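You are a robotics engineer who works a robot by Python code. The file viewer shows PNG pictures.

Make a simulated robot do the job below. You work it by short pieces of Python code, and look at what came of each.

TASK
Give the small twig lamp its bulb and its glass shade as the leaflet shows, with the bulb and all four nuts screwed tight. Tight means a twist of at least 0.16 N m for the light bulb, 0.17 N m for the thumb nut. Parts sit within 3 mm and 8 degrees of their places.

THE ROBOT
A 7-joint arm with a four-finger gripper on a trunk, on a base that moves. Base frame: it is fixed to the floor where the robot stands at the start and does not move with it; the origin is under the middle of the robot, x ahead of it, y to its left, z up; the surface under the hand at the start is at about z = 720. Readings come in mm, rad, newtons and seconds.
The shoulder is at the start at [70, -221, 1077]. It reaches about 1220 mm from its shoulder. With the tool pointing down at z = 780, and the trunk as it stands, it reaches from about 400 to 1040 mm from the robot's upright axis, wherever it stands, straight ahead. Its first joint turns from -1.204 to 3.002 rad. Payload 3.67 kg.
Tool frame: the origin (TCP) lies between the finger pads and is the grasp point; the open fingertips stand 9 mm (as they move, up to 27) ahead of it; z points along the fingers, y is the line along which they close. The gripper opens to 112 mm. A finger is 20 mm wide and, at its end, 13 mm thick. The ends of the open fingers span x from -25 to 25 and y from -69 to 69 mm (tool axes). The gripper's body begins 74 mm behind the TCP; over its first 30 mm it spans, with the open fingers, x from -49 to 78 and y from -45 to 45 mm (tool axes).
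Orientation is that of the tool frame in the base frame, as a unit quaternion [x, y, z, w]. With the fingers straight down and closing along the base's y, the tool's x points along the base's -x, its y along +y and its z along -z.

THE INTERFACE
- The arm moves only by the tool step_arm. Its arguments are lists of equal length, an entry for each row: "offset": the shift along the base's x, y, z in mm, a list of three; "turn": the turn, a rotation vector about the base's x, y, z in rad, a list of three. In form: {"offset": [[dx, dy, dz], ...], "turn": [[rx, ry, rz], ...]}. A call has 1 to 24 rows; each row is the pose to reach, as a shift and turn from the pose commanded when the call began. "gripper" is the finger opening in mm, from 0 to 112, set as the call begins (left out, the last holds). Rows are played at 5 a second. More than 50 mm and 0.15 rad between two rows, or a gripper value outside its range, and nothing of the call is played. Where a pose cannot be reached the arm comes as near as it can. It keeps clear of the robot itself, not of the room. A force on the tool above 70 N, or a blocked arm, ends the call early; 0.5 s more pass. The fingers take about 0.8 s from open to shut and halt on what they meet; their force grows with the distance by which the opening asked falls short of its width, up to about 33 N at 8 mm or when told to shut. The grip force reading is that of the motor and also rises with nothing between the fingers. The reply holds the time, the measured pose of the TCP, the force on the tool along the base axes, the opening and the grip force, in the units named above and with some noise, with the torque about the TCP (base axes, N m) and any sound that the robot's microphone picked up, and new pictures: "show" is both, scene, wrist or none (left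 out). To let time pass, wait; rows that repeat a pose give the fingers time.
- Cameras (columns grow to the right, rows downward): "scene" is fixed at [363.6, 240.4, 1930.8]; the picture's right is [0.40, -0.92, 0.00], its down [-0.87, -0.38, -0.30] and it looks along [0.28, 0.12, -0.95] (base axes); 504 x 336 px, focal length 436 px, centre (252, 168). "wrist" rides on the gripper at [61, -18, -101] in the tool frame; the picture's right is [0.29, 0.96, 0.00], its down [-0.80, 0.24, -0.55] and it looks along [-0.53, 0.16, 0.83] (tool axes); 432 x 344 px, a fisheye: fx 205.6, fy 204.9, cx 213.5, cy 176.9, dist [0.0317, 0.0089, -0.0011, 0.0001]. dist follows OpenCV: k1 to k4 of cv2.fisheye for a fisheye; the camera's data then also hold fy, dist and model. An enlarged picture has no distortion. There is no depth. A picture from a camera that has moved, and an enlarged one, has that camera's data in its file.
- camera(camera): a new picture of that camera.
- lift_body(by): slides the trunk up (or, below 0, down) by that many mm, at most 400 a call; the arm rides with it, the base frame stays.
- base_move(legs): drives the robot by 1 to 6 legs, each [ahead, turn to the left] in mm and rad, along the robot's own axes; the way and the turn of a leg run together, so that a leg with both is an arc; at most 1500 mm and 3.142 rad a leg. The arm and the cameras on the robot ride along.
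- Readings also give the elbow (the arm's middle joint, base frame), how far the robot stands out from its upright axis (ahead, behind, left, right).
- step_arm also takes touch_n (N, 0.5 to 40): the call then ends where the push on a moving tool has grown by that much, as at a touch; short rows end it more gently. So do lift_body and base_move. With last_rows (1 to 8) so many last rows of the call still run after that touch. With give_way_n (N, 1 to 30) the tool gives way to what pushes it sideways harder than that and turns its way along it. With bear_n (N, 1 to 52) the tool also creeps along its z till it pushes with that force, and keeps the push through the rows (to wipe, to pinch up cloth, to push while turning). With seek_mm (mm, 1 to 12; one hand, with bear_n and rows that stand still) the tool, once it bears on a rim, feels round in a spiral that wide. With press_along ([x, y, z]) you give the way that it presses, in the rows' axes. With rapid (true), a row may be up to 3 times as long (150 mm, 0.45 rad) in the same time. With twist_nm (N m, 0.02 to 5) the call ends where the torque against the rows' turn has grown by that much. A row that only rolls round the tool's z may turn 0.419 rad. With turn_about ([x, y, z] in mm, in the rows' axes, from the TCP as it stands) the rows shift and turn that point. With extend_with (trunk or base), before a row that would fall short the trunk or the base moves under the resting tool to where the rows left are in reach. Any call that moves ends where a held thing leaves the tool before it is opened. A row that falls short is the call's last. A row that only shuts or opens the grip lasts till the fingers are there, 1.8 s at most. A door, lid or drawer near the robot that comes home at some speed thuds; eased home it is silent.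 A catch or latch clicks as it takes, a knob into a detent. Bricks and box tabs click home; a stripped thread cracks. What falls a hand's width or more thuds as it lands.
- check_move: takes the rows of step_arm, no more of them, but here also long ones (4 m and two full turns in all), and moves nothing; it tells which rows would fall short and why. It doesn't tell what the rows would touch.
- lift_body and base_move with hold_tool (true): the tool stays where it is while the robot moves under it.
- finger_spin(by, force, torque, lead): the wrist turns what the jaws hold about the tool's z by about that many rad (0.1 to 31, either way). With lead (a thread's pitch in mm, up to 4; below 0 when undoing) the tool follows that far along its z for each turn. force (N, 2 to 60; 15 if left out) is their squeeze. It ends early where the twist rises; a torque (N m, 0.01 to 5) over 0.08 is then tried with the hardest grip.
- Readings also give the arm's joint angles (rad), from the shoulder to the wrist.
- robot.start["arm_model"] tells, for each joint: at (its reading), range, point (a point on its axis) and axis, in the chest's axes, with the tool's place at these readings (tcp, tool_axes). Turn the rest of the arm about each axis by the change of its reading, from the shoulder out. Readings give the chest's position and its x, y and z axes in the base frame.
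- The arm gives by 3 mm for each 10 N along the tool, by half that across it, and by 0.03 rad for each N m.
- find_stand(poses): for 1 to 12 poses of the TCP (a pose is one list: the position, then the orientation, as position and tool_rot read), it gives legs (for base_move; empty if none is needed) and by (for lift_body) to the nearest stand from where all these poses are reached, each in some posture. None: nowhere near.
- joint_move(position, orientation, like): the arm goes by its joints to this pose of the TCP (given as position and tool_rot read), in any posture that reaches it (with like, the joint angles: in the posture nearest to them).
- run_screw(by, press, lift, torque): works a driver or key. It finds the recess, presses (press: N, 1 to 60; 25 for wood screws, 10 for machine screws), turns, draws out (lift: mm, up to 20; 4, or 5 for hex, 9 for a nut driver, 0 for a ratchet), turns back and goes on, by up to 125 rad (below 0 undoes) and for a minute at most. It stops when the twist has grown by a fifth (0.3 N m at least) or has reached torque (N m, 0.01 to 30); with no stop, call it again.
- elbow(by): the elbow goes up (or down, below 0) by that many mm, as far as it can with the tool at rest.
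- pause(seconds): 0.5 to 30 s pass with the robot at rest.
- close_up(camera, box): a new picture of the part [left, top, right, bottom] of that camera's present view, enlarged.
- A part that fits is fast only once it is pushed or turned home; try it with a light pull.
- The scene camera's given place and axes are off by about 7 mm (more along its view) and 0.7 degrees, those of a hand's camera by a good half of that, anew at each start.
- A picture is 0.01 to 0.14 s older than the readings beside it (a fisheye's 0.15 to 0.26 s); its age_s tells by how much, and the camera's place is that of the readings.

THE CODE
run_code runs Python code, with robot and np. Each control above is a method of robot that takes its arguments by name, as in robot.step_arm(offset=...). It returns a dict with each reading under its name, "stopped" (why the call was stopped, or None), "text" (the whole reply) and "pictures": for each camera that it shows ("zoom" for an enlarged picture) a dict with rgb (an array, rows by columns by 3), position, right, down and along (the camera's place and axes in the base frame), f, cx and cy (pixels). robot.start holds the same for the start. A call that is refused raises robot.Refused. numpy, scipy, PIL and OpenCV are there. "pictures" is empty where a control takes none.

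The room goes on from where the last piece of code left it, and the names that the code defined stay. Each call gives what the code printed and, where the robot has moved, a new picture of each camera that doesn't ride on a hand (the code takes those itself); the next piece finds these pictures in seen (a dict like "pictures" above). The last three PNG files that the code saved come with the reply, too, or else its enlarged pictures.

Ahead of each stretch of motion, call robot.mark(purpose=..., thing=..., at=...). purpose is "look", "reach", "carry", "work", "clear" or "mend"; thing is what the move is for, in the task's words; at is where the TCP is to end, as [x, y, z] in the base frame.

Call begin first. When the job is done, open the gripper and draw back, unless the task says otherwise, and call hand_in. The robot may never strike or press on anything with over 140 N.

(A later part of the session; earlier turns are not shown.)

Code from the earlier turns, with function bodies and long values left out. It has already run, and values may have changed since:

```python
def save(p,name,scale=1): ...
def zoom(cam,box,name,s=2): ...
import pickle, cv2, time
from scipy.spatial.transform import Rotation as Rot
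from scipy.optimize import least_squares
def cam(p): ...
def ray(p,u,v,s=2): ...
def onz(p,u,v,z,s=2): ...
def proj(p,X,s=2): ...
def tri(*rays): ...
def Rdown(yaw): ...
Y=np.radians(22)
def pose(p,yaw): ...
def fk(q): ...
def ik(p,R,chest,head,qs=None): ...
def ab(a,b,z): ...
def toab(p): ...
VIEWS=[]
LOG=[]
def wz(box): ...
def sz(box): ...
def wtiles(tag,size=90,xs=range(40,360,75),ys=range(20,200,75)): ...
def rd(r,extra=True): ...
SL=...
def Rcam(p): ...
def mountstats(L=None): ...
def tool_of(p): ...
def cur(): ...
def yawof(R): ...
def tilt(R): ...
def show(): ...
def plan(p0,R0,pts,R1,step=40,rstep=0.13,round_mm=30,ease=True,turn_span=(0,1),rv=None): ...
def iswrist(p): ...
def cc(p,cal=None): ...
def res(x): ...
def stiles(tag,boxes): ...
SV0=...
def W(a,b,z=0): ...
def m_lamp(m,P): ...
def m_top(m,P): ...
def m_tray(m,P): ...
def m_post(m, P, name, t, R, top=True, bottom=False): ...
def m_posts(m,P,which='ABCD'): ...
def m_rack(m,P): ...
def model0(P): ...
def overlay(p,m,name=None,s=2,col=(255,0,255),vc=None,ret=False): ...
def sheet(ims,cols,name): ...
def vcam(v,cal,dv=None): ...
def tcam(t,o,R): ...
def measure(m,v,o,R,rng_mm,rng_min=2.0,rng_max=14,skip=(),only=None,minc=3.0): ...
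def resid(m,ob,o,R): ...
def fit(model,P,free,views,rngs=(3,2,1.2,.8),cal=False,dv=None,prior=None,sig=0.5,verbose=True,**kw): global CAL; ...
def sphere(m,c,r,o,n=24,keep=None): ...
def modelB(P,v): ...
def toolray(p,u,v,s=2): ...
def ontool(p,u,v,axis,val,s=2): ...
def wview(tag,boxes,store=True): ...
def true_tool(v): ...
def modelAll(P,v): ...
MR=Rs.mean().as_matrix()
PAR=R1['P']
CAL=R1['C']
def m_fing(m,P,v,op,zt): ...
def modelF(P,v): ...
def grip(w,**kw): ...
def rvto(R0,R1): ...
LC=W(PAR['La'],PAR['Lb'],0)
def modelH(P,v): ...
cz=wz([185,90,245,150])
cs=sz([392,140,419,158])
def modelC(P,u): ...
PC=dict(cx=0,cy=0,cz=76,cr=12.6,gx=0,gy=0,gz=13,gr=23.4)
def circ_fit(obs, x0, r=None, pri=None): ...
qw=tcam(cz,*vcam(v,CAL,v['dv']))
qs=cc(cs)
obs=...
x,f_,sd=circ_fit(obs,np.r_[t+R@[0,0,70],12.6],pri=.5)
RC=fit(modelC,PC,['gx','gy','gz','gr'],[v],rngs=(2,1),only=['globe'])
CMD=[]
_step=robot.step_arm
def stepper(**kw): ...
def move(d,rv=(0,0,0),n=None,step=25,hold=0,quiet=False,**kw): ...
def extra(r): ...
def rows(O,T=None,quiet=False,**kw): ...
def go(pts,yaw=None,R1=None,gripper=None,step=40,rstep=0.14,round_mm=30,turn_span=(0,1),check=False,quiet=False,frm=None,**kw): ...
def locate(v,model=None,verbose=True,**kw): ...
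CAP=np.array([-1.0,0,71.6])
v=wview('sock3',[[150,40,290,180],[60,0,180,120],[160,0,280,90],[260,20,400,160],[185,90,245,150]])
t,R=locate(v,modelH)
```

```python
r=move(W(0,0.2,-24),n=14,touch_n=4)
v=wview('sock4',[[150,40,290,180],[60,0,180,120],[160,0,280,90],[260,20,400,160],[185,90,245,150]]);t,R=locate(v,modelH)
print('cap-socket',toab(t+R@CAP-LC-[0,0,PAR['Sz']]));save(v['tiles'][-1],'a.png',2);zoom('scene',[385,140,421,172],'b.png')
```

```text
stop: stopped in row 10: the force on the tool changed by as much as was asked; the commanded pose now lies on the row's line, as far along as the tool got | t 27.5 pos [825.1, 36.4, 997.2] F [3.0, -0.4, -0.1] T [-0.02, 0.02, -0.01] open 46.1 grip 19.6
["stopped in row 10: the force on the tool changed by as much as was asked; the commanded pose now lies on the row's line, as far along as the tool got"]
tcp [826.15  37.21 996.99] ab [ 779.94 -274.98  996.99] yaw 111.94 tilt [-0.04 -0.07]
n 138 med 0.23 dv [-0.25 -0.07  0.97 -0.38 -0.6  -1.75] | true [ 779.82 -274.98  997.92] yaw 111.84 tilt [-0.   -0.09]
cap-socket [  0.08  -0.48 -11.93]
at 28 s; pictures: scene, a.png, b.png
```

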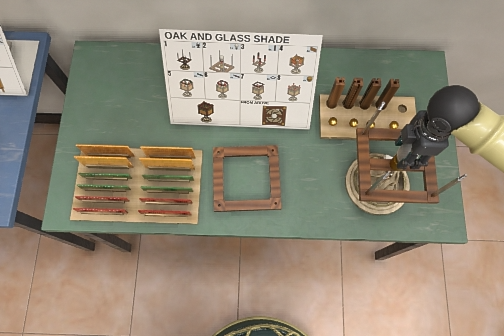

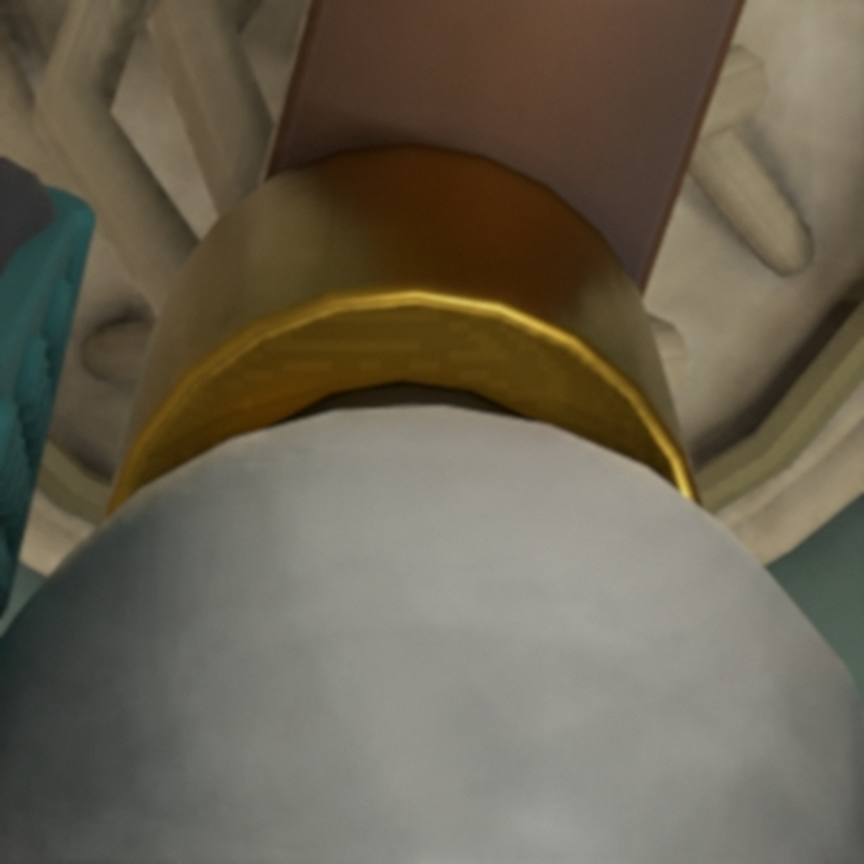

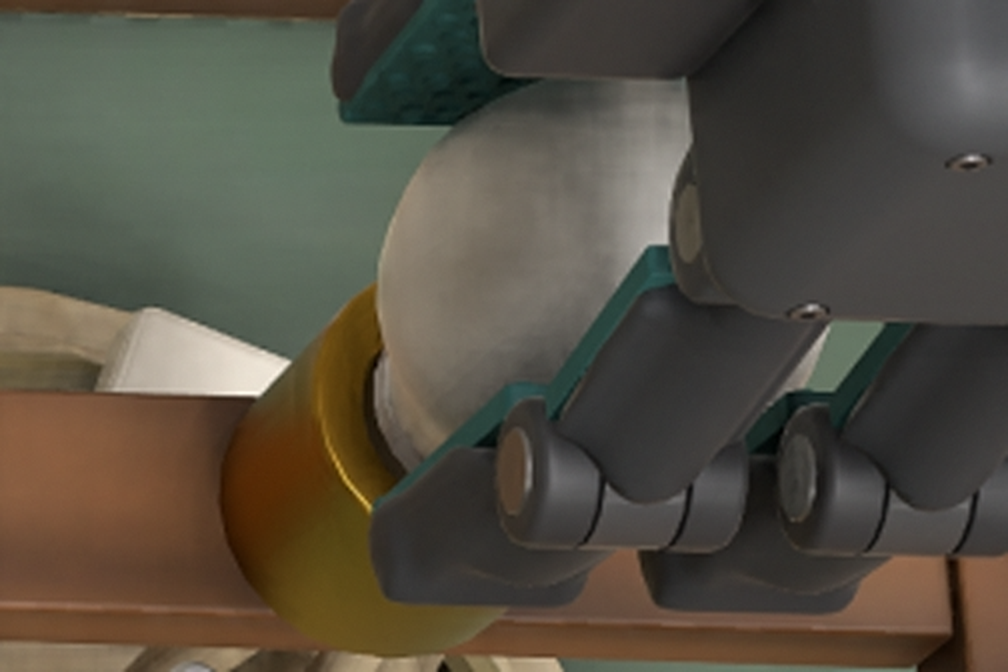

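```python
robot.mark(purpose='work',thing='light bulb',at=(LC+[0,0,988]).tolist())
r=robot.finger_spin(by=6.3,force=15,torque=0.21,lead=2.5);print(r['text']);rd(r);show()
v=wview('sock5',[[150,40,290,180],[60,0,180,120],[160,0,280,90],[260,20,400,160],[185,90,245,150]]);t,R=locate(v,modelH)
save(v['tiles'][0],'a.png',2);zoom('scene',[385,140,421,172],'b.png')
```

```text
clock: 45.3
position: [825.5, 36.5, 994.9]
tool_rot: [0.569, 0.823, 0.001, 0.001]
ft_force: [-0.3, 0.2, 0.8]
mean force: [0.47, 0.03, -0.18]
ft_torque: [0.01, 0.0, 0.01]
opening: 67.1
grasp_force: 0.1
joint angles: [2.62, 1.576, 0.574, 2.15, -1.548, -1.62, 2.499]
elbow: [654.8, -409.9, 1192.7]
trunk travel left (down, up): [-643.0, 197.0]
robot x, y, heading: [91.1, 78.2, 0.709]
stands out: [586.0, 280.0, 300.0, 824.0]
chest position: [92.3, 79.3, 1194.9]
chest axes: [[0.7558, 0.6548, -0.0002], [-0.6548, 0.7558, 0.0007], [0.0006, -0.0004, 1.0]]
fingers rolled: 6.301
strokes: 3
stop: None | t 45.3 pos [825.5, 36.5, 994.9] F [-0.3, 0.2, 0.8] T [0.01, 0.0, 0.01] open 67.1 grip 0.1
tcp [825.65  40.18 995.64] ab [ 780.58 -272.04  995.64] yaw -69.19 tilt [ 0.08 -0.17]
n 166 med 0.27 dv [-0.6  -0.79  0.2   0.23 -0.26 -0.03] | true [ 779.76 -272.54  995.84] yaw -69.19 tilt [ 0.1  -0.16]
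at 45 s; pictures: scene, a.png, b.png
```

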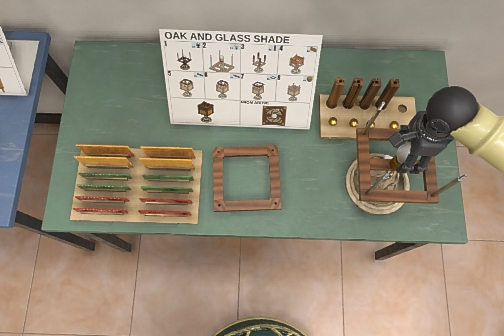

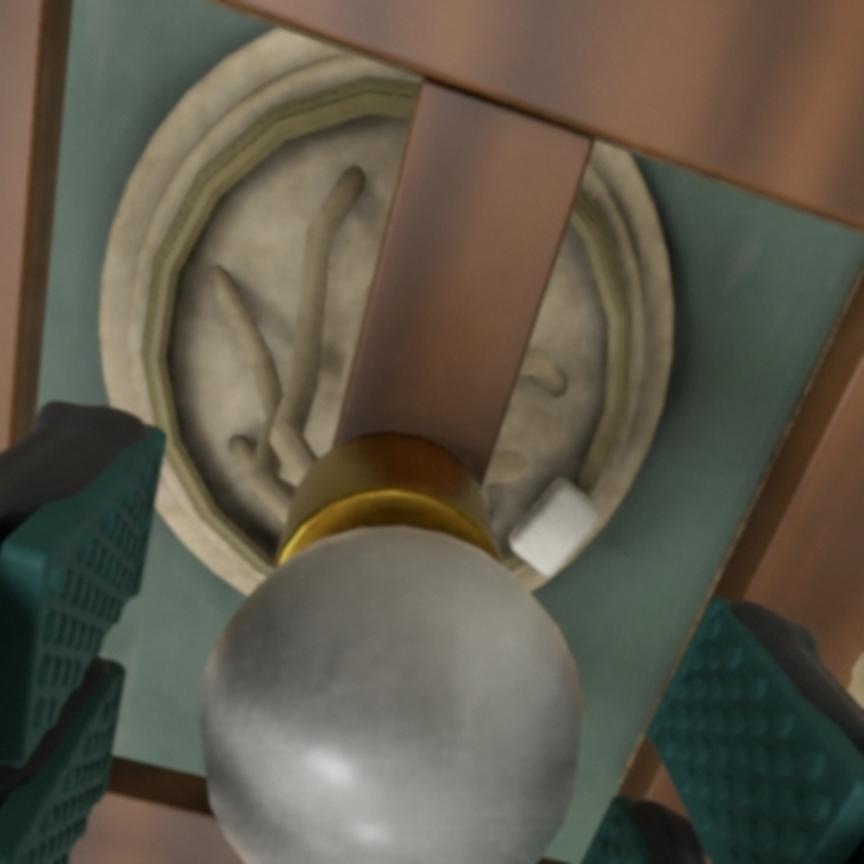

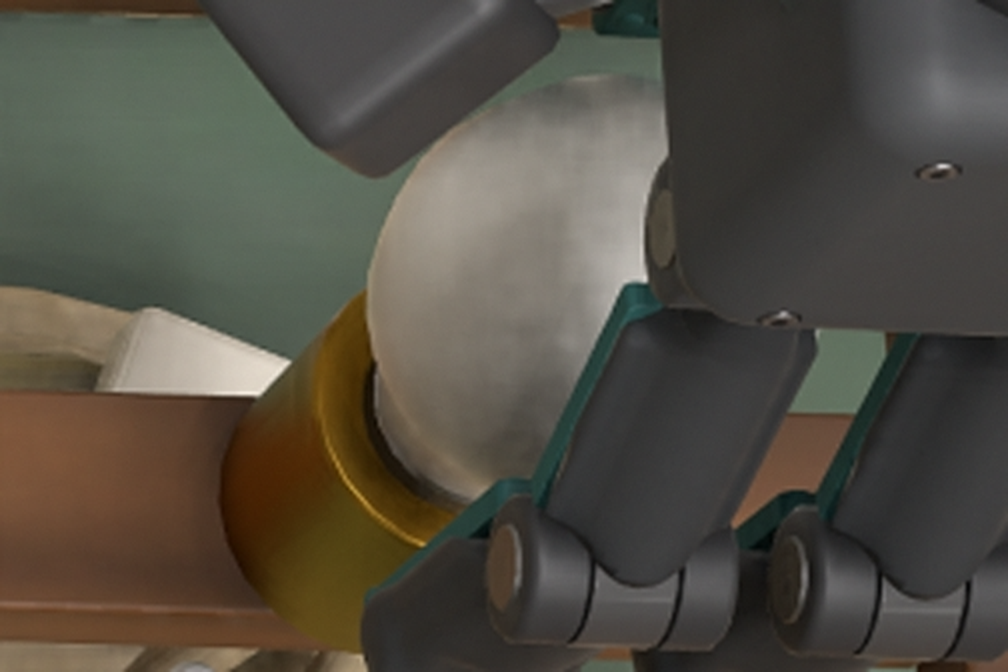

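```python
r=robot.finger_spin(by=20,force=15,torque=0.22,lead=3.2);print(r['text']);rd(r);show()
v=wview('sock6',[[150,40,290,180],[60,0,180,120],[160,0,280,90],[260,20,400,160],[185,90,245,150]]);t,R=locate(v,modelH)
save(v['tiles'][0],'a.png',2);zoom('scene',[385,140,421,172],'b.png')
ts,Rs=mountstats()
for (rr,p),a,b in zip(LOG,ts,Rs): print(rr['clock'],a,1000*(b*Rot.from_matrix(MR).inv()).as_rotvec(),round(np.degrees(yawof(tool_of(p)[1]))))
```

```text
clock: 67.4
position: [825.5, 36.0, 995.2]
tool_rot: [0.054, 0.999, 0.001, 0.0]
ft_force: [0.4, -0.8, 0.4]
mean force: [0.31, 0.01, -0.23]
ft_torque: [-0.04, 0.01, 0.02]
opening: 67.4
grasp_force: 0.0
joint angles: [2.59, 1.58, 0.607, 2.149, -1.546, -1.62, 1.396]
elbow: [657.2, -414.8, 1192.7]
trunk travel left (down, up): [-643.0, 197.0]
robot x, y, heading: [91.1, 78.2, 0.709]
stands out: [582.0, 280.0, 300.0, 824.0]
chest position: [92.3, 79.3, 1194.9]
chest axes: [[0.7558, 0.6548, -0.0002], [-0.6548, 0.7558, 0.0007], [0.0006, -0.0005, 1.0]]
fingers rolled: 2.461
strokes: 3
stopped: the twist at the wrist rose to the torque asked for
stop: the twist at the wrist rose to the torque asked for | t 67.4 pos [825.5, 36.0, 995.2] F [0.4, -0.8, 0.4] T [-0.04, 0.01, 0.02] open 67.4 grip 0.0
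tcp [825.    37.78 995.7 ] ab [ 779.08 -274.02  995.7 ] yaw -6.08 tilt [0.03 0.14]
n 56 med 0.17 dv [-0.61  0.31  0.12  0.37 -0.38 -1.  ] | true [ 778.67 -273.55  995.84] yaw -6.13 tilt [0.05 0.16]
0.0 [ 62.1  -17.   -99.62] [-0.81  2.16 -0.81] 0
3.7 [  60.6   -18.79 -101.3 ] [-0.12 -0.15  4.07] 41
6.2 [  60.6   -18.79 -101.3 ] [-0.21 -0.5   4.09] 41
8.6 [  61.04  -19.27 -100.68] [ 0.34  0.33 -2.41] 55
11.2 [  59.41  -19.76 -101.22] [-0.04 -0.07 -1.8 ] 72
14.8 [  60.43  -18.08 -100.47] [1.04 0.07 1.56] 112
16.2 [ 60.21 -17.89 -98.92] [-0.41 -2.34 -0.6 ] 112
19.3 [ 59.21 -19.15 -98.62] [ 0.14 -2.92 -2.04] 112
20.4 [  60.33  -18.88 -100.86] [ 0.61  0.28 -2.4 ] 112
23.4 [  60.08  -19.97 -100.72] [-1.13 -1.11 -2.19] 112
24.2 [  60.3   -20.12 -100.21] [ 0.44 -1.59 -3.43] 112
24.9 [  58.74  -18.91 -100.01] [ 2.37 -2.27 -2.18] 112
27.5 [  60.23  -19.88 -100.17] [ 0.61 -0.19 -3.15] 112
45.3 [  64.27  -16.91 -100.98] [ 2.46 -2.82 -2.27] -69
67.4 [  61.32  -16.91 -100.83] [-0.41 -0.42 -1.97] -6
at 67 s; pictures: scene, a.png, b.png
```

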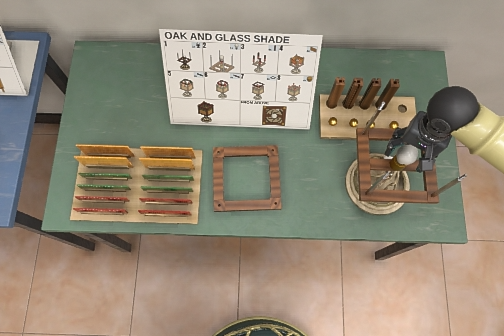

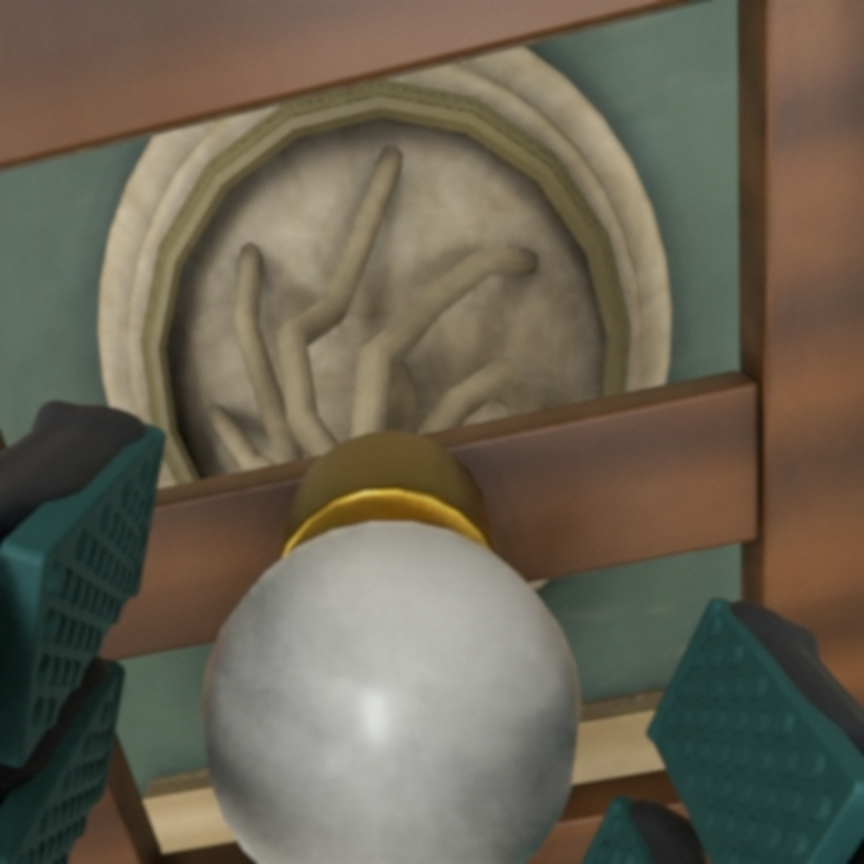

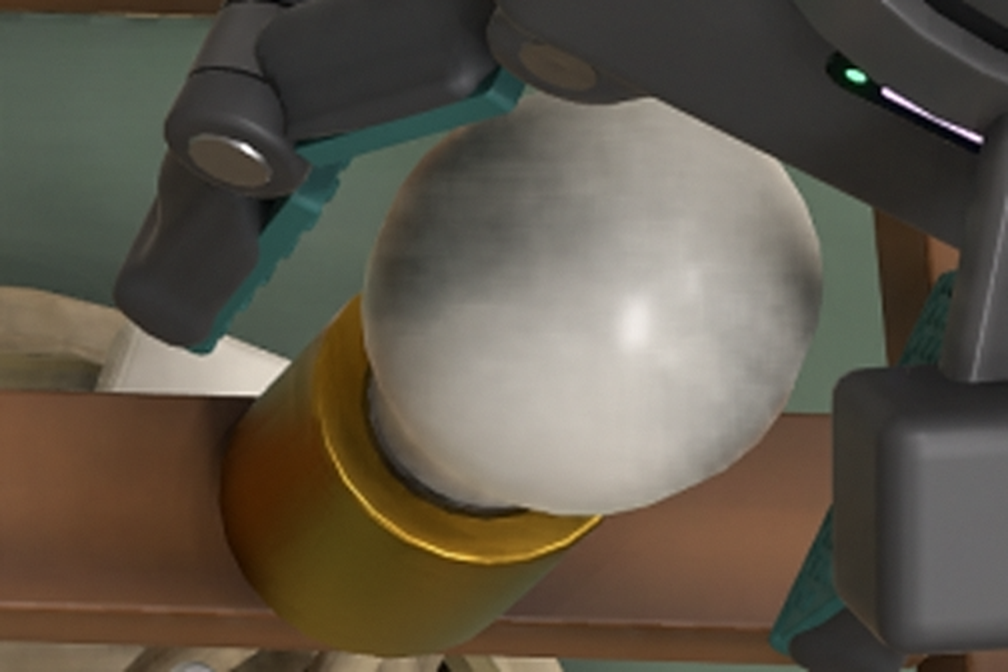

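```python
q=cc(SL[3])
for z in (916,918,920,922,924):
    print(z,[round(np.linalg.norm((onz(q,u,v_,z)-LC)[:2]),1) for u,v_ in[(88,91),(115,92),(140,103),(158,125),(167,150),(166,172)]])
def modelAll(P,v):
    m=M();m_lamp(m,P);m_top(m,P);m_tray(m,P);m_posts(m,P);m_rack(m,P)
    if v['tag'].startswith('sock'):
        t,R=true_tool(v);m.at('x',t,R);m.box((0,0,14),(24,24,24));m.box((0,0,50),(14,14,25))
    else:
        m.name='bulb';sphere(m,W(P['Ua'],P['Ub'],P['Uz']),P['Ur'],vcam(v,CAL,v.get('dv'))[0],16)
    m=m.done()
    return m
ALL=[SV0]+[v for v in VIEWS if v['tag'] not in('bulb3',)]
def modelAll(P,v,_c={}):
    m=M();m_lamp(m,P);m_top(m,P);m_tray(m,P);m_posts(m,P);m_rack(m,P)
    if v['tag'].startswith('sock'):
        t,R=true_tool(v);m.at('x',t,R);m.box((0,0,14),(24,24,24));m.box((0,0,50),(14,14,25))
    return m.done()
mA=lambda P,v:modelAll(P,v)
free=[k for k in PAR if k not in('PL','Tth','Ka') and k[0]!='U']
t0=time.time();R1=fit(mA,PAR,free,ALL,rngs=(1.2,),cal=True,dv=(1.0,1.8),verbose=2);print(time.time()-t0)
sb=dict(tag='sb',tiles=[sz([385,135,425,172])],full=SV0['full'])
def modelG(P,u):
    m=M();m.name='globe';sphere(m,W(P['ga'],P['gb'],P['gz']),P['gr'],vcam(u,CAL,u.get('dv'))[0],40);return m.done()
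RG_=fit(modelG,dict(ga=779.7,gb=-273.6,gz=980,gr=23.2),['ga','gb','gz','gr'],[sb,VIEWS[-1],VIEWS[-2]],rngs=(2,1))
overlay(sb['tiles'][0],RG_['m'][0],'a.png')
```

```text
916 [np.float64(13.0), np.float64(13.0), np.float64(13.2), np.float64(12.8), np.float64(12.9), np.float64(13.1)]
918 [np.float64(12.4), np.float64(12.2), np.float64(12.2), np.float64(11.8), np.float64(12.1), np.float64(12.7)]
920 [np.float64(11.9), np.float64(11.3), np.float64(11.2), np.float64(10.8), np.float64(11.5), np.float64(12.3)]
922 [np.float64(11.5), np.float64(10.5), np.float64(10.1), np.float64(9.9), np.float64(10.8), np.float64(12.1)]
924 [np.float64(11.2), np.float64(9.8), np.float64(9.1), np.float64(9.0), np.float64(10.3), np.float64(11.9)]
n [533, 432, 263, 394, 409, 104, 14, 231, 193, 169, 136, 176, 153] med [0.26, 0.25, 0.21, 0.22, 0.27, 0.21, 0.12, 0.21, 0.2, 0.22, 0.2, 0.27, 0.19]
La=779.69(0.39), Lb=-273.71(0.39), Lyaw=-7.46(1.37), Lz=903.58(2.17), LH=95.80(0.13), LI=68.26(0.10), Ls=79.98(0.11), Lth=14.99(0.22), Lw=3.70(0.02), Lsh=1050.25(2.15), Ltip=1078.72(2.15), Lr=2.74(0.05), Lrt=2.02(0.03), Sz=937.49(2.17), Sro=18.44(0.05), Sri=13.24(0.05), Ta=787.11(0.56), Tb=105.59(0.54), Tz=731.42(2.22), Tyaw=61.54(1.47), TH=95.82(0.14), TI=68.14(0.11), Tr=3.55(0.05), Ya=986.24(0.48), Yb=-257.15(0.45), Yz=735.73(2.24), Yyaw=-7.26(1.74), Yha=70.06(0.16), Yhb=144.92(0.22), Pw=11.88(0.03), Pg=2.39(0.06), Pd=4.80(0.08), Pb=4.20(0.05), Pz=872.85(2.18), Aa=1026.88(0.47), Ab=-147.50(0.46), Ba=1026.65(0.47), Bb=-197.45(0.46), Ca=1026.29(0.47), Cb=-247.44(0.47), Da=1025.92(0.49), Db=-297.34(0.48), Ayaw=1.96(5.38), Byaw=-2.38(4.09), Cyaw=-3.90(4.12), Dyaw=-4.50(3.86), Kb=419.25(0.91), Kz=723.09(2.24), Kyaw=-6.82(1.65), Kha=109.06(0.93), Khb=179.91(0.28)
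{'w': array([-0.54,  2.07,  2.66, -8.53,  1.95,  2.73]), 's': array([-0.01,  0.02, -7.06,  5.73,  6.08,  4.96])} [0.41 1.23 1.8  0.59 0.95 1.23 0.88 0.97 2.35 0.44 0.57 1.3 ]
scene0 [-0. -0.  0. -0. -0. -0.]
start [ 0.73 -0.02  0.92 -0.22 -0.44  0.32]
afterbase [-0.43  1.11 -1.13 -0.53  0.87  1.32]
way0 [ 0.34 -0.16 -1.48  1.37  2.76 -0.52]
way1 [-0.66 -1.25 -1.28  1.62  0.44  0.32]
overbulb [ 0.26  0.67 -0.49  0.09  0.46  0.6 ]
bulb2 [-0.7  -0.08  0.08  0.07  0.26  0.44]
sock1 [-0.12  0.42 -0.41  3.19 -3.62 -0.44]
sock2 [ 0.71  0.43  2.83  0.81 -0.58 -1.37]
sock3 [ 0.9  -0.63  1.12 -0.94  0.52 -0.14]
sock4 [-0.34 -0.17  0.37 -0.82  0.27 -1.04]
sock5 [-0.23 -0.85 -0.19  0.21  0.09  0.46]
sock6 [-0.42  0.55 -0.47  0.22  0.41 -0.07]
20.43461775779724
n [29, 23, 28] med [1.18, 0.95, 1.5]
ga=779.88(0.05), gb=-273.61(0.05), gz=977.32(0.16), gr=23.88(0.03)
at 67 s; pictures: a.png
```

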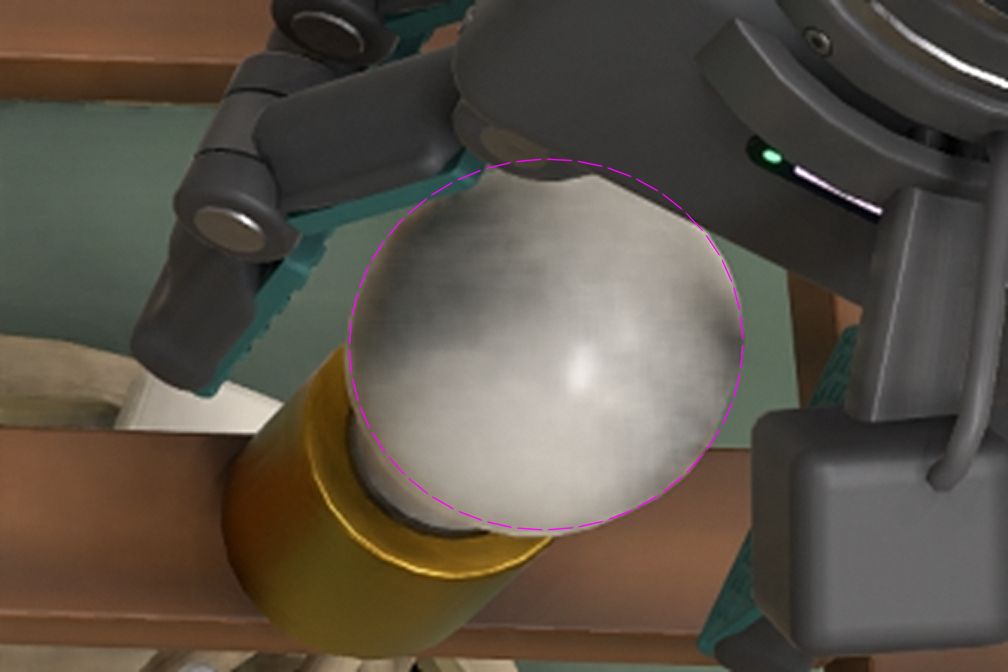

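```python
PAR=R1['P'];CAL=R1['C']
for v,d in zip(ALL,R1['D']): v['dv']=d
PAR.update(Ua=779.8,Ub=-273.6,Uz=976.6,Ur=23.8)
LC=W(PAR['La'],PAR['Lb'],0)
robot.mark(purpose='reach',thing='oak post',at=W(PAR['Da'],PAR['Db'],865).tolist())
r=go([W(780,-274,1125),W(1020,-297,1125),W(PAR['Da'],PAR['Db'],925)],111.7,gripper=52,round_mm=60,turn_span=(0.1,0.85),check=True)
r=go([W(780,-274,1125),W(1020,-297,1125),W(PAR['Da'],PAR['Db'],925)],111.7,gripper=66,round_mm=60,turn_span=(0.1,0.85))
POSTS='ABCD'
def m_bulb(m,P): m.at('x',W(P['Ua'],P['Ub'],P['Uz']),np.eye(3));m.box((0,0,0),(22,22,22));m.box((0,0,-25),(15,15,15))
def modelT(P):
    m=M();m_lamp(m,P);m_bulb(m,P);m_tray(m,P);m_posts(m,P,POSTS);return m.done()
v=wview('postD1',[[160,60,260,160],[160,140,260,240],[130,0,250,110],[230,0,350,120],[300,80,430,220]]);t,R=locate(v,modelT)
save(v['full'],'a.png',2);sheet([overlay(x,modelT(PAR),s=1.7,ret=True,vc=tcam(x,*vcam(v,CAL,v['dv']))) for x in v['tiles'][:4]],2,'b.png')
```

```text
21 every row is in reach
stop: None | t 72.1 pos [1063.9, 107.3, 926.0] F [-0.4, -1.0, -0.8] T [0.03, 0.03, -0.01] open 65.7 grip 0.0
tcp [1063.83  107.19  925.66] ab [1026.52 -299.14  925.66] yaw 111.67 tilt [-0.07  0.2 ]
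q [2.096, 1.121, 0.726, 1.477, -1.302, -1.237, -1.018] elbow [764.4, -238.7, 1295.5]
n 164 med 0.4 dv [ 0.3   1.39 -0.23 -1.99  1.71  0.33] | true [1027.07 -298.09  925.39] yaw 111.69 tilt [-0.17  0.09]
at 72 s; pictures: scene, a.png, b.png
```

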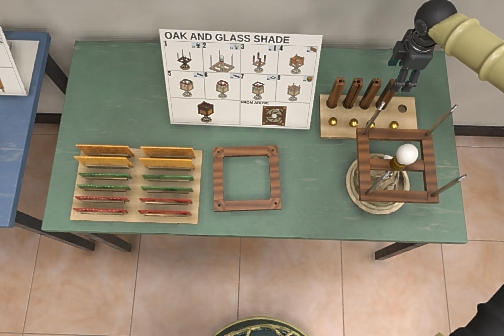

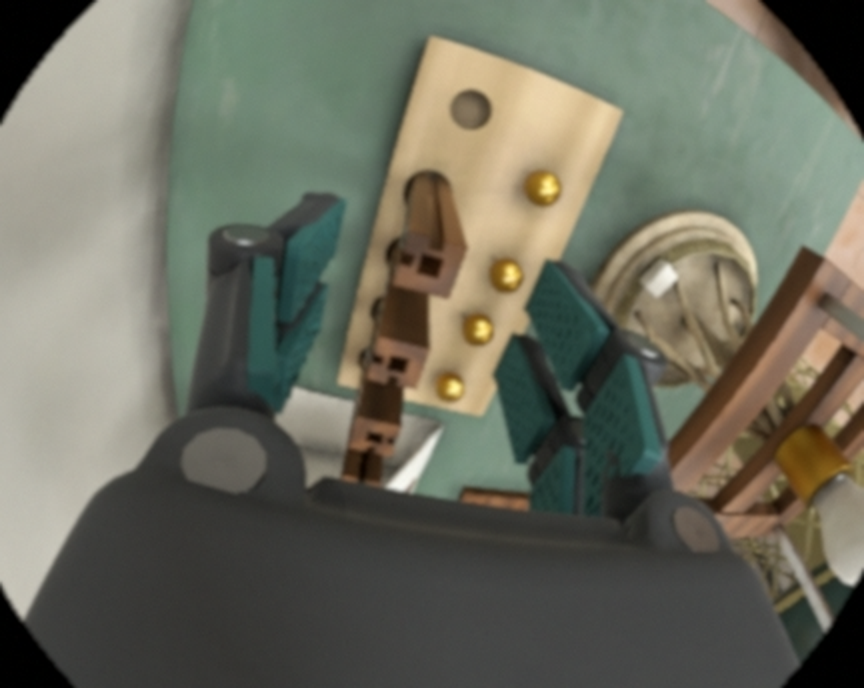

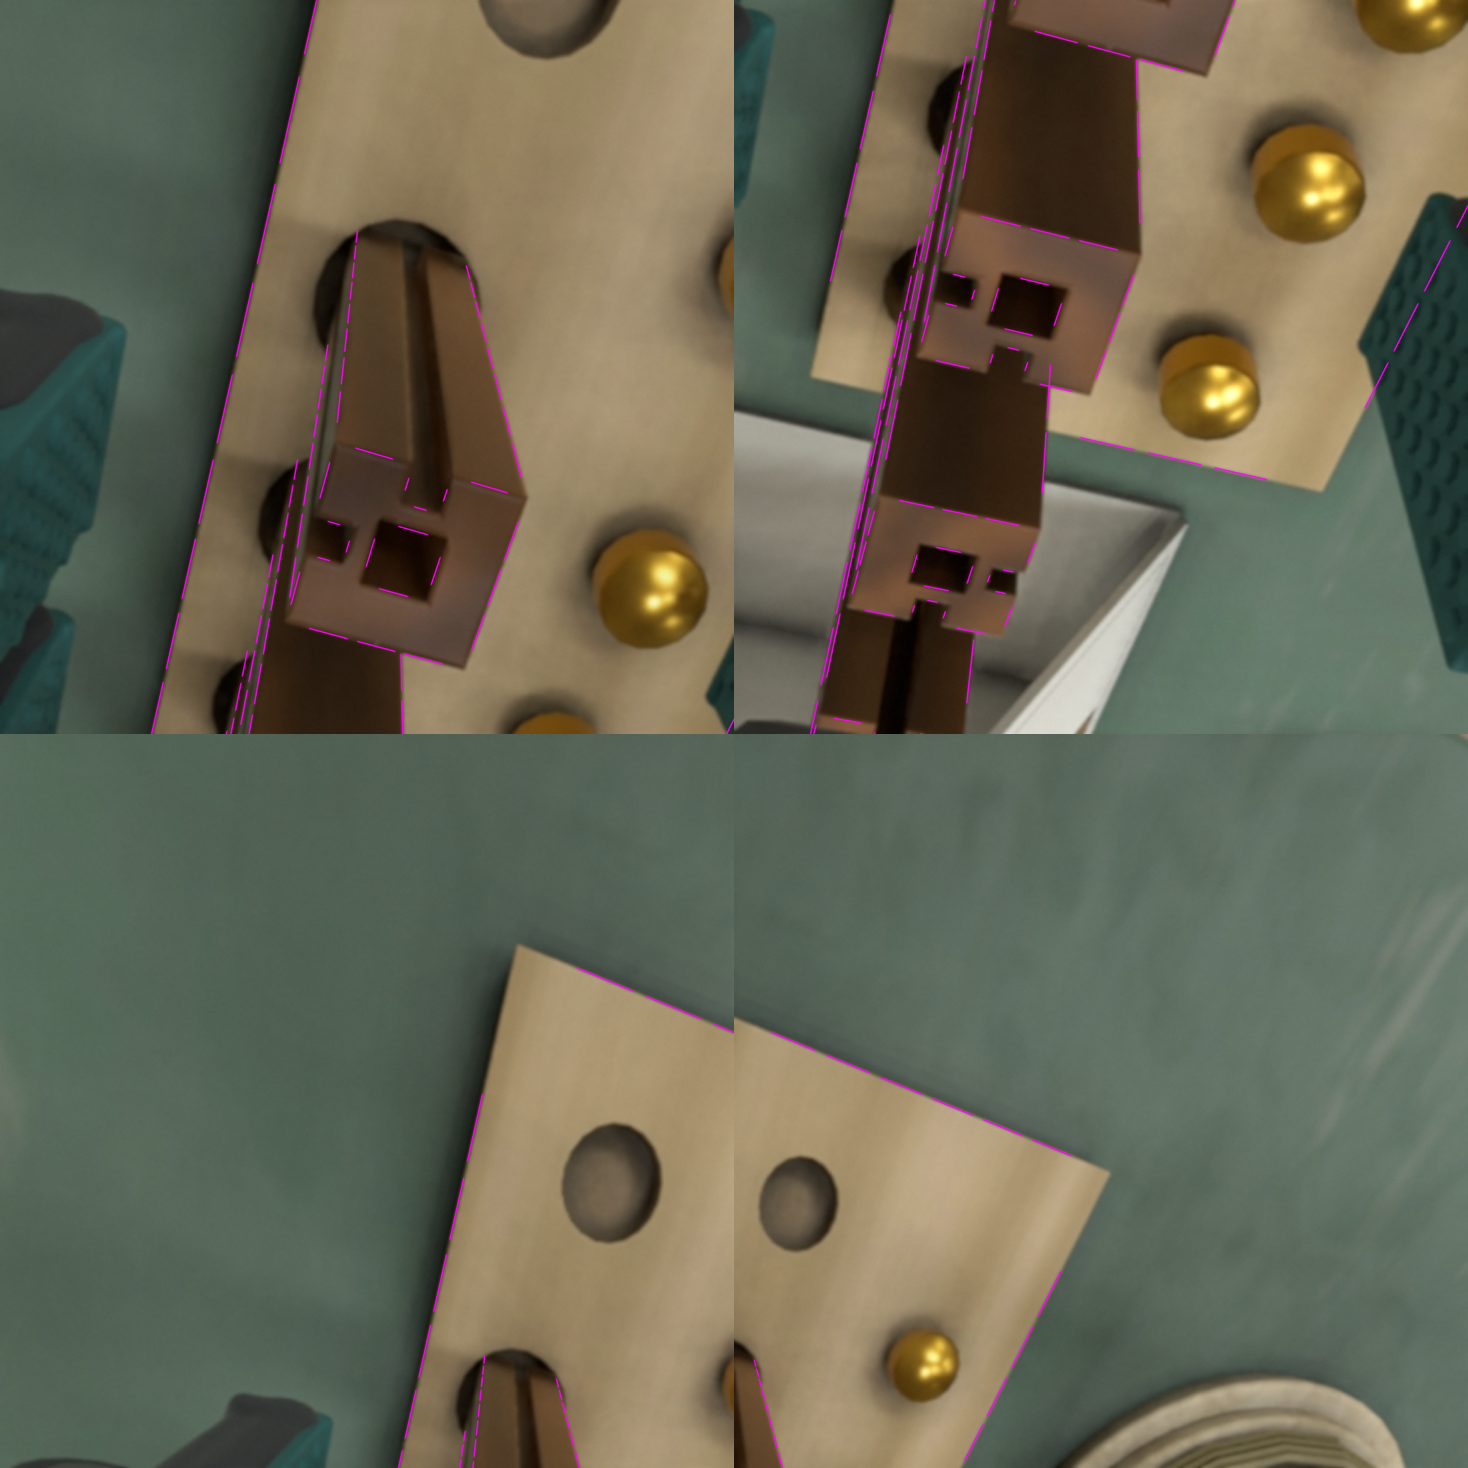

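```python
r=go(W(PAR['Da'],PAR['Db'],PAR['Pz']-8),111.7,frm=(t,R),gripper=40,step=28)
v=wview('postD2',[[160,70,280,190],[160,140,280,250],[130,0,250,110],[230,0,350,120]]);t,R=locate(v,modelT)
print('post top in tool',R.T@(W(PAR['Da'],PAR['Db'],PAR['Pz'])-t))
save(v['full'],'a.png',2)
```

```text
stop: None | t 73.2 pos [1063.4, 107.2, 864.8] F [-0.3, 0.6, -0.7] T [-0.02, 0.0, 0.01] open 39.6 grip 0.0
tcp [1064.05  106.91  863.79] ab [1026.62 -299.47  863.79] yaw 111.6 tilt [ 0.31 -0.04]
q [2.005, 1.1, 0.712, 1.463, -1.314, -1.138, -1.011] elbow [770.2, -224.7, 1278.1]
n 83 med 0.37 dv [ 0.06  2.02  1.48 -2.64 -0.43 -0.14] | true [1027.39 -297.89  865.12] yaw 111.59 tilt [ 0.33 -0.19]
post top in tool [-0.49  1.44 -7.74]
at 73 s; pictures: scene, a.png
```

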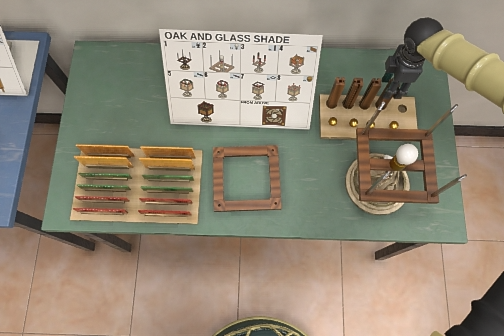

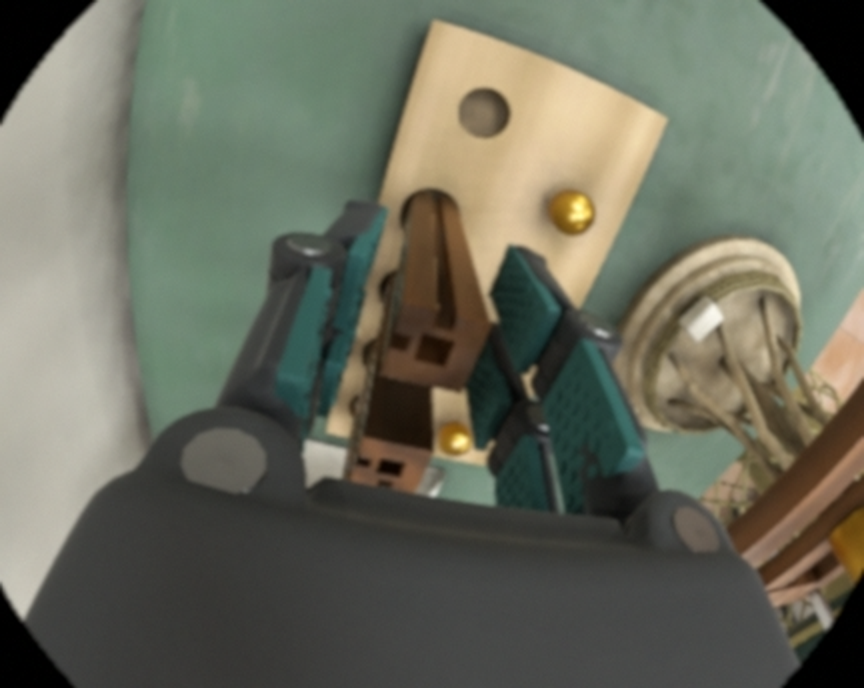

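```python
r=move(W(-1.5,0.4,0),n=1,hold=3,gripper=16)
v=wview('postD3',[[160,70,280,190],[160,140,280,250],[130,0,250,110],[230,0,350,120]]);t,R=locate(v,modelT,only=['tray','postA','postB','postC']);save(v['tiles'][0],'a.png',2)
def rod(i,j): return LC+Rz(Y+PAR['Lyaw']/1000)@np.array([i*PAR['Ls'],j*PAR['Ls'],0])
RODS=dict(FL=(-1,1),FR=(-1,-1),BL=(1,1),BR=(1,-1))
for k in RODS: print(k,toab(rod(*RODS[k])))
YL=22+np.degrees(PAR['Lyaw']/1000);print(YL)
p0=toab(t);f=toab(rod(*RODS['FL']))
go([W(p0[0],p0[1],1120),W(940,-270,1250),W(f[0],f[1],1250)],YL+90,round_mm=70,check=True)
```

```text
stop: None | t 74.6 pos [1060.8, 107.9, 864.8] F [0.6, 0.1, -0.4] T [0.0, -0.01, -0.01] open 24.0 grip 32.4
['mean force: [-0.13, 0.24, 0.23]']
tcp [1063.64  107.6   863.51] ab [1026.5  -298.69  863.51] yaw 111.65 tilt [ 0.21 -0.08]
n 30 med 0.19 dv [-1.84  1.    0.56 -0.11  0.36  0.66] | true [1025.1  -297.08  864.08] yaw 111.69 tilt [ 0.19 -0.09]
FL [ 700.3  -193.13    0.  ]
FR [ 699.11 -353.1     0.  ]
BL [ 860.27 -194.33    0.  ]
BR [ 859.07 -354.29    0.  ]
21.572612010356142
18 every row is in reach
at 75 s; pictures: scene, a.png
```

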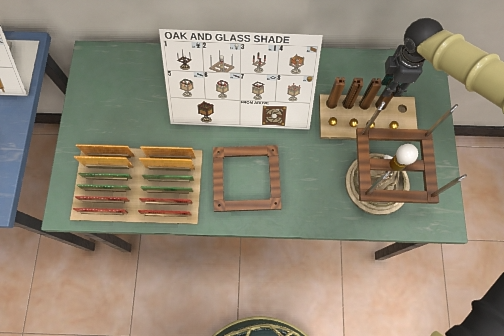

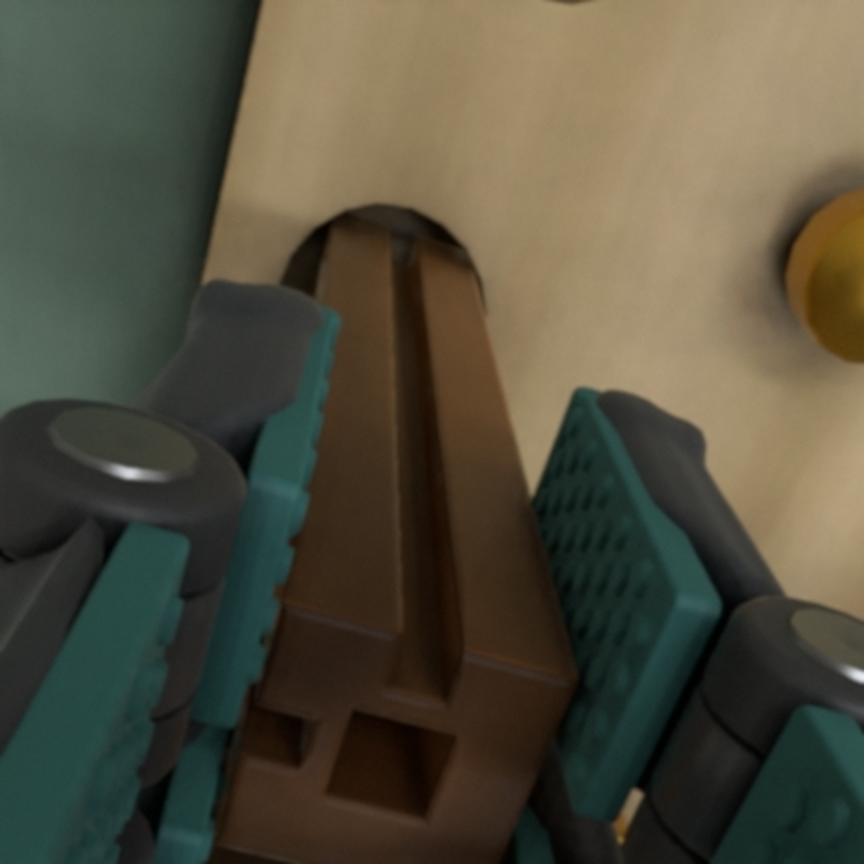

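```python
robot.mark(purpose='carry',thing='oak post',at=(rod(*RODS['FL'])+[0,0,1046]).tolist())
r=go([W(p0[0],p0[1],1130),W(940,-270,1265),W(f[0],f[1],1268),W(f[0],f[1],1241)],YL+90,round_mm=70)
PB=[[170,70,270,170],[170,130,280,240],[90,0,220,110],[200,0,330,110],[250,70,380,200],[195,80,245,130]]
v=wview('FL1',PB);save(v['full'],'a.png',2);save(v['tiles'][-1],'b.png',2)
def sbox(X,w=42,h=42):
    u,v_=proj(cc(SV0['full']),X,1);return [u-w/2,v_-h/2,u+w/2,v_+h/2]
sp=sz(sbox(rod(*RODS['FL'])+[0,0,1110],84,56));save(sp,'c.png',2)
```

```text
stop: None | t 78.9 pos [716.3, 82.1, 1242.2] F [-0.2, -0.7, 0.0] T [0.0, 0.02, -0.04] open 24.0 grip 32.8
tcp [ 718.17   82.69 1242.68] ab [ 696.85 -192.36 1242.68] yaw 111.66 tilt [-0.11  0.2 ]
q [2.714, 1.361, 0.963, 2.199, -1.091, -1.862, -0.394] elbow [675.5, -371.8, 1313.8]
at 79 s; pictures: scene, a.png, b.png, c.png
```

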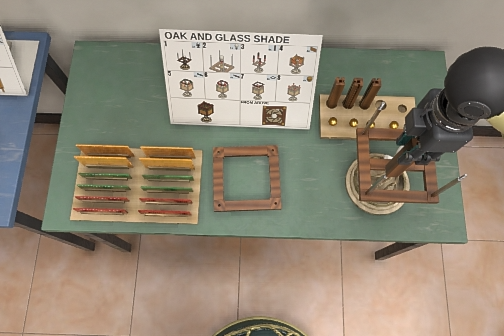

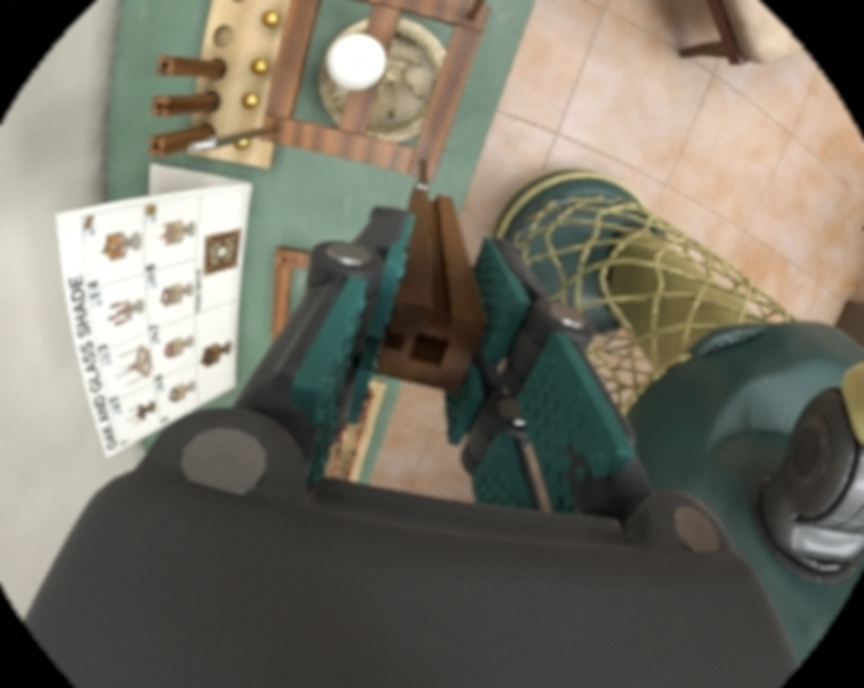

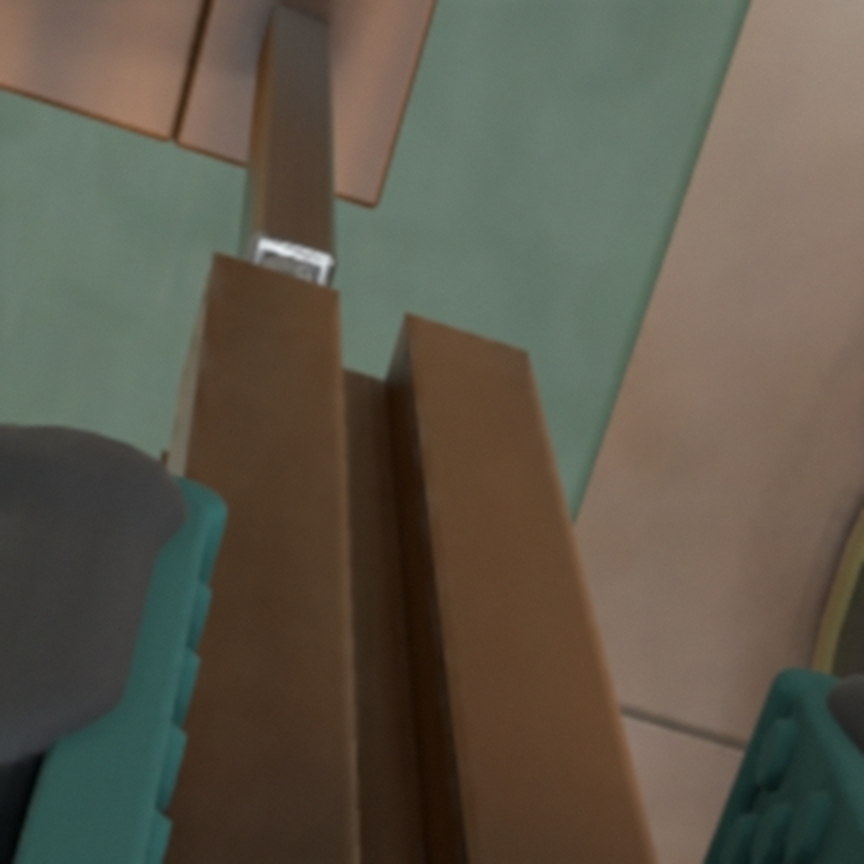

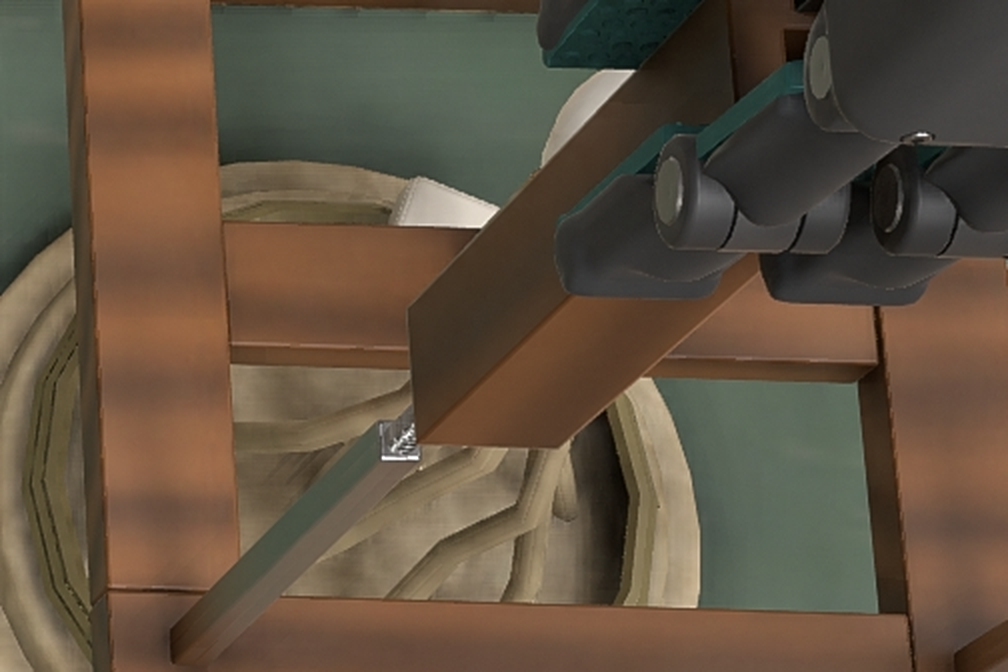

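```python
def ztip(op): return float(np.interp(op,[0,24,46,64,80,112],[27,27,25.5,22.5,18.5,8]))
def m_hand(m,t,R,op,scene):
    m.at('x',t,R);zt=ztip(op);y=op/2
    for sy in(-1,1):
        for sx in(-1,1):
            m.box((sx*15,sy*(y+7),zt-22),(11,7.6,23));m.box((sx*15,sy*(y+14),zt-48),(13,13,12))
            m.box((sx*15,sy*(y/2+21),-50),(11,max(12,abs(y-20)/2+12),26))
    if scene:
        m.box((0,0,-115),(50,47,43));m.box((65,-18,-115),(25,25,30));m.box((0,0,-200),(55,55,60))
PLACED={}   # rod name -> placed post
def m_placed(m,P):
    for k,g in PLACED.items():
        i,j=RODS[k];R=Rz(Y+P['Lyaw']/1000);c=W(P['La'],P['Lb'],P['Lz']+P['PL'])+R@np.array([i*P['Ls']+P.get(k+'da',0),j*P['Ls']+P.get(k+'db',0),0])
        m_post(m,P,'pp'+k,c,R@Rz(GR[k]*np.pi/2+P.get(k+'dy',0)/1000))
GR=dict(FL=0,FR=1,BR=2,BL=3)
def world(m,P):
    m_lamp(m,P);m_bulb(m,P);m_tray(m,P)
    if POSTS: m_posts(m,P,POSTS)
    m_placed(m,P)
def heldR(P): return Rv(W(P['hra'],P['hrb'],0)/1000)@Rz(Y+P['hyaw']/1000)
HS={}
def modelHP(P,u):
    m=M();world(m,P);R=heldR(P)@Rz(HS['k']*np.pi/2);b=W(P['ha'],P['hb'],P['hz'])
    m_post(m,P,'held',b+R[:,2]*P['PL'],R,True,True)
    w=P['Pw'];g=P['Pg'];m.name='heldg'
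    for x,y in[(w,g),(w,-g),(g,-w),(-g,-w)]: m.seg((x,y,-P['PL']),(x,y,0),5,0,.05)
    m_hand(m,HS['t'],HS['R'],HS['op'],not iswrist(u['full']));return m.done()
def sview(X,w=84,h=56,more=()):
    return dict(tag='s',tiles=[sz(sbox(X,w,h))]+[sz(sbox(x,w,h)) for x in more],full=SV0['full'])
HP=['ha','hb','hz','hra','hrb','hyaw']
def fit_post(v,sv,inhand,k,rngs=(3,2,1,.6),extra=(),pics=True,tight=False):
    t,R=true_tool(v);HS.update(t=t,R=R,op=24,k=k)
    t,R=locate(v,lambda P,u:modelHP(init_held(P,t,R,inhand,k),u),skip=['held'])
    HS.update(t=t,R=R);P=init_held(PAR,t,R,inhand,k)
    F_=fit(modelHP,P,HP+list(extra),[v,sv],rngs=rngs,only=['held'],prior={'hra':(P['hra'],15),'hrb':(P['hrb'],15),'hyaw':(P['hyaw'],15)})
    P=F_['P'];b=W(P['ha'],P['hb'],P['hz']);Rh=heldR(P)@Rz(k*np.pi/2);ih=(R.T@(b-t),R.T@Rh)
    print('in hand: bottom',ih[0],'axis',1000*ih[1][:,2])
    if pics:
        ims=[overlay(x,F_['m'][0],s=1.5,ret=True,vc=tcam(x,*vcam(v,CAL,v['dv']))) for x in (v['tiles'][0],v['tiles'][-1])]+[overlay(sv['tiles'][0],F_['m'][1],s=1.28,ret=True)]
        sheet(ims,2,'a.png')
    return P,t,R,ih
def init_held(P,t,R,ih,k):
    P=dict(P);b=toab(t+R@ih[0]);Rh=R@ih[1]@Rz(-k*np.pi/2);z=toab(Rh[:,2])
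    P.update(ha=b[0],hb=b[1],hz=b[2],hra=-1000*z[1],hrb=1000*z[0],hyaw=1000*((np.arctan2(Rh[1,0],Rh[0,0])-Y+np.pi)%(2*np.pi)-np.pi));return P
POSTS='ABC'
Rg=Rdown(np.radians(111.7)).as_matrix()
IH=(np.array([-.2,0,141.]),Rg.T@Rz(Y-0.005))
sv=dict(tag='s',tiles=[sp],full=SV0['full'])
P,t,R,IH=fit_post(v,sv,IH,0,extra=['PL'])
print('bottom - stud tip',np.array([P['ha'],P['hb'],P['hz']])-toab(rod(-1,1))-[0,0,PAR['Ltip']],'yaw err',P['hyaw']-PAR['Lyaw'])
```

```text
n 239 med 0.28 dv [-1.44 -0.3   0.65 -3.22 -4.76  0.39] | true [ 695.7  -192.59 1242.98] yaw 111.68 tilt [0.16 0.02]
n [26, 18] med [0.6, 0.43]
ha=695.97(0.09), hb=-192.09(0.10), hz=1100.36(0.38), hra=4.83(3.03), hrb=-2.61(1.39), hyaw=4.08(5.36), PL=151.75(0.77)
in hand: bottom [ -0.62   0.12 142.62] axis [   5.64   -0.13 -999.98]
bottom - stud tip [-4.33  1.05 21.64] yaw err 11.542155175538017
at 79 s; pictures: a.png
```

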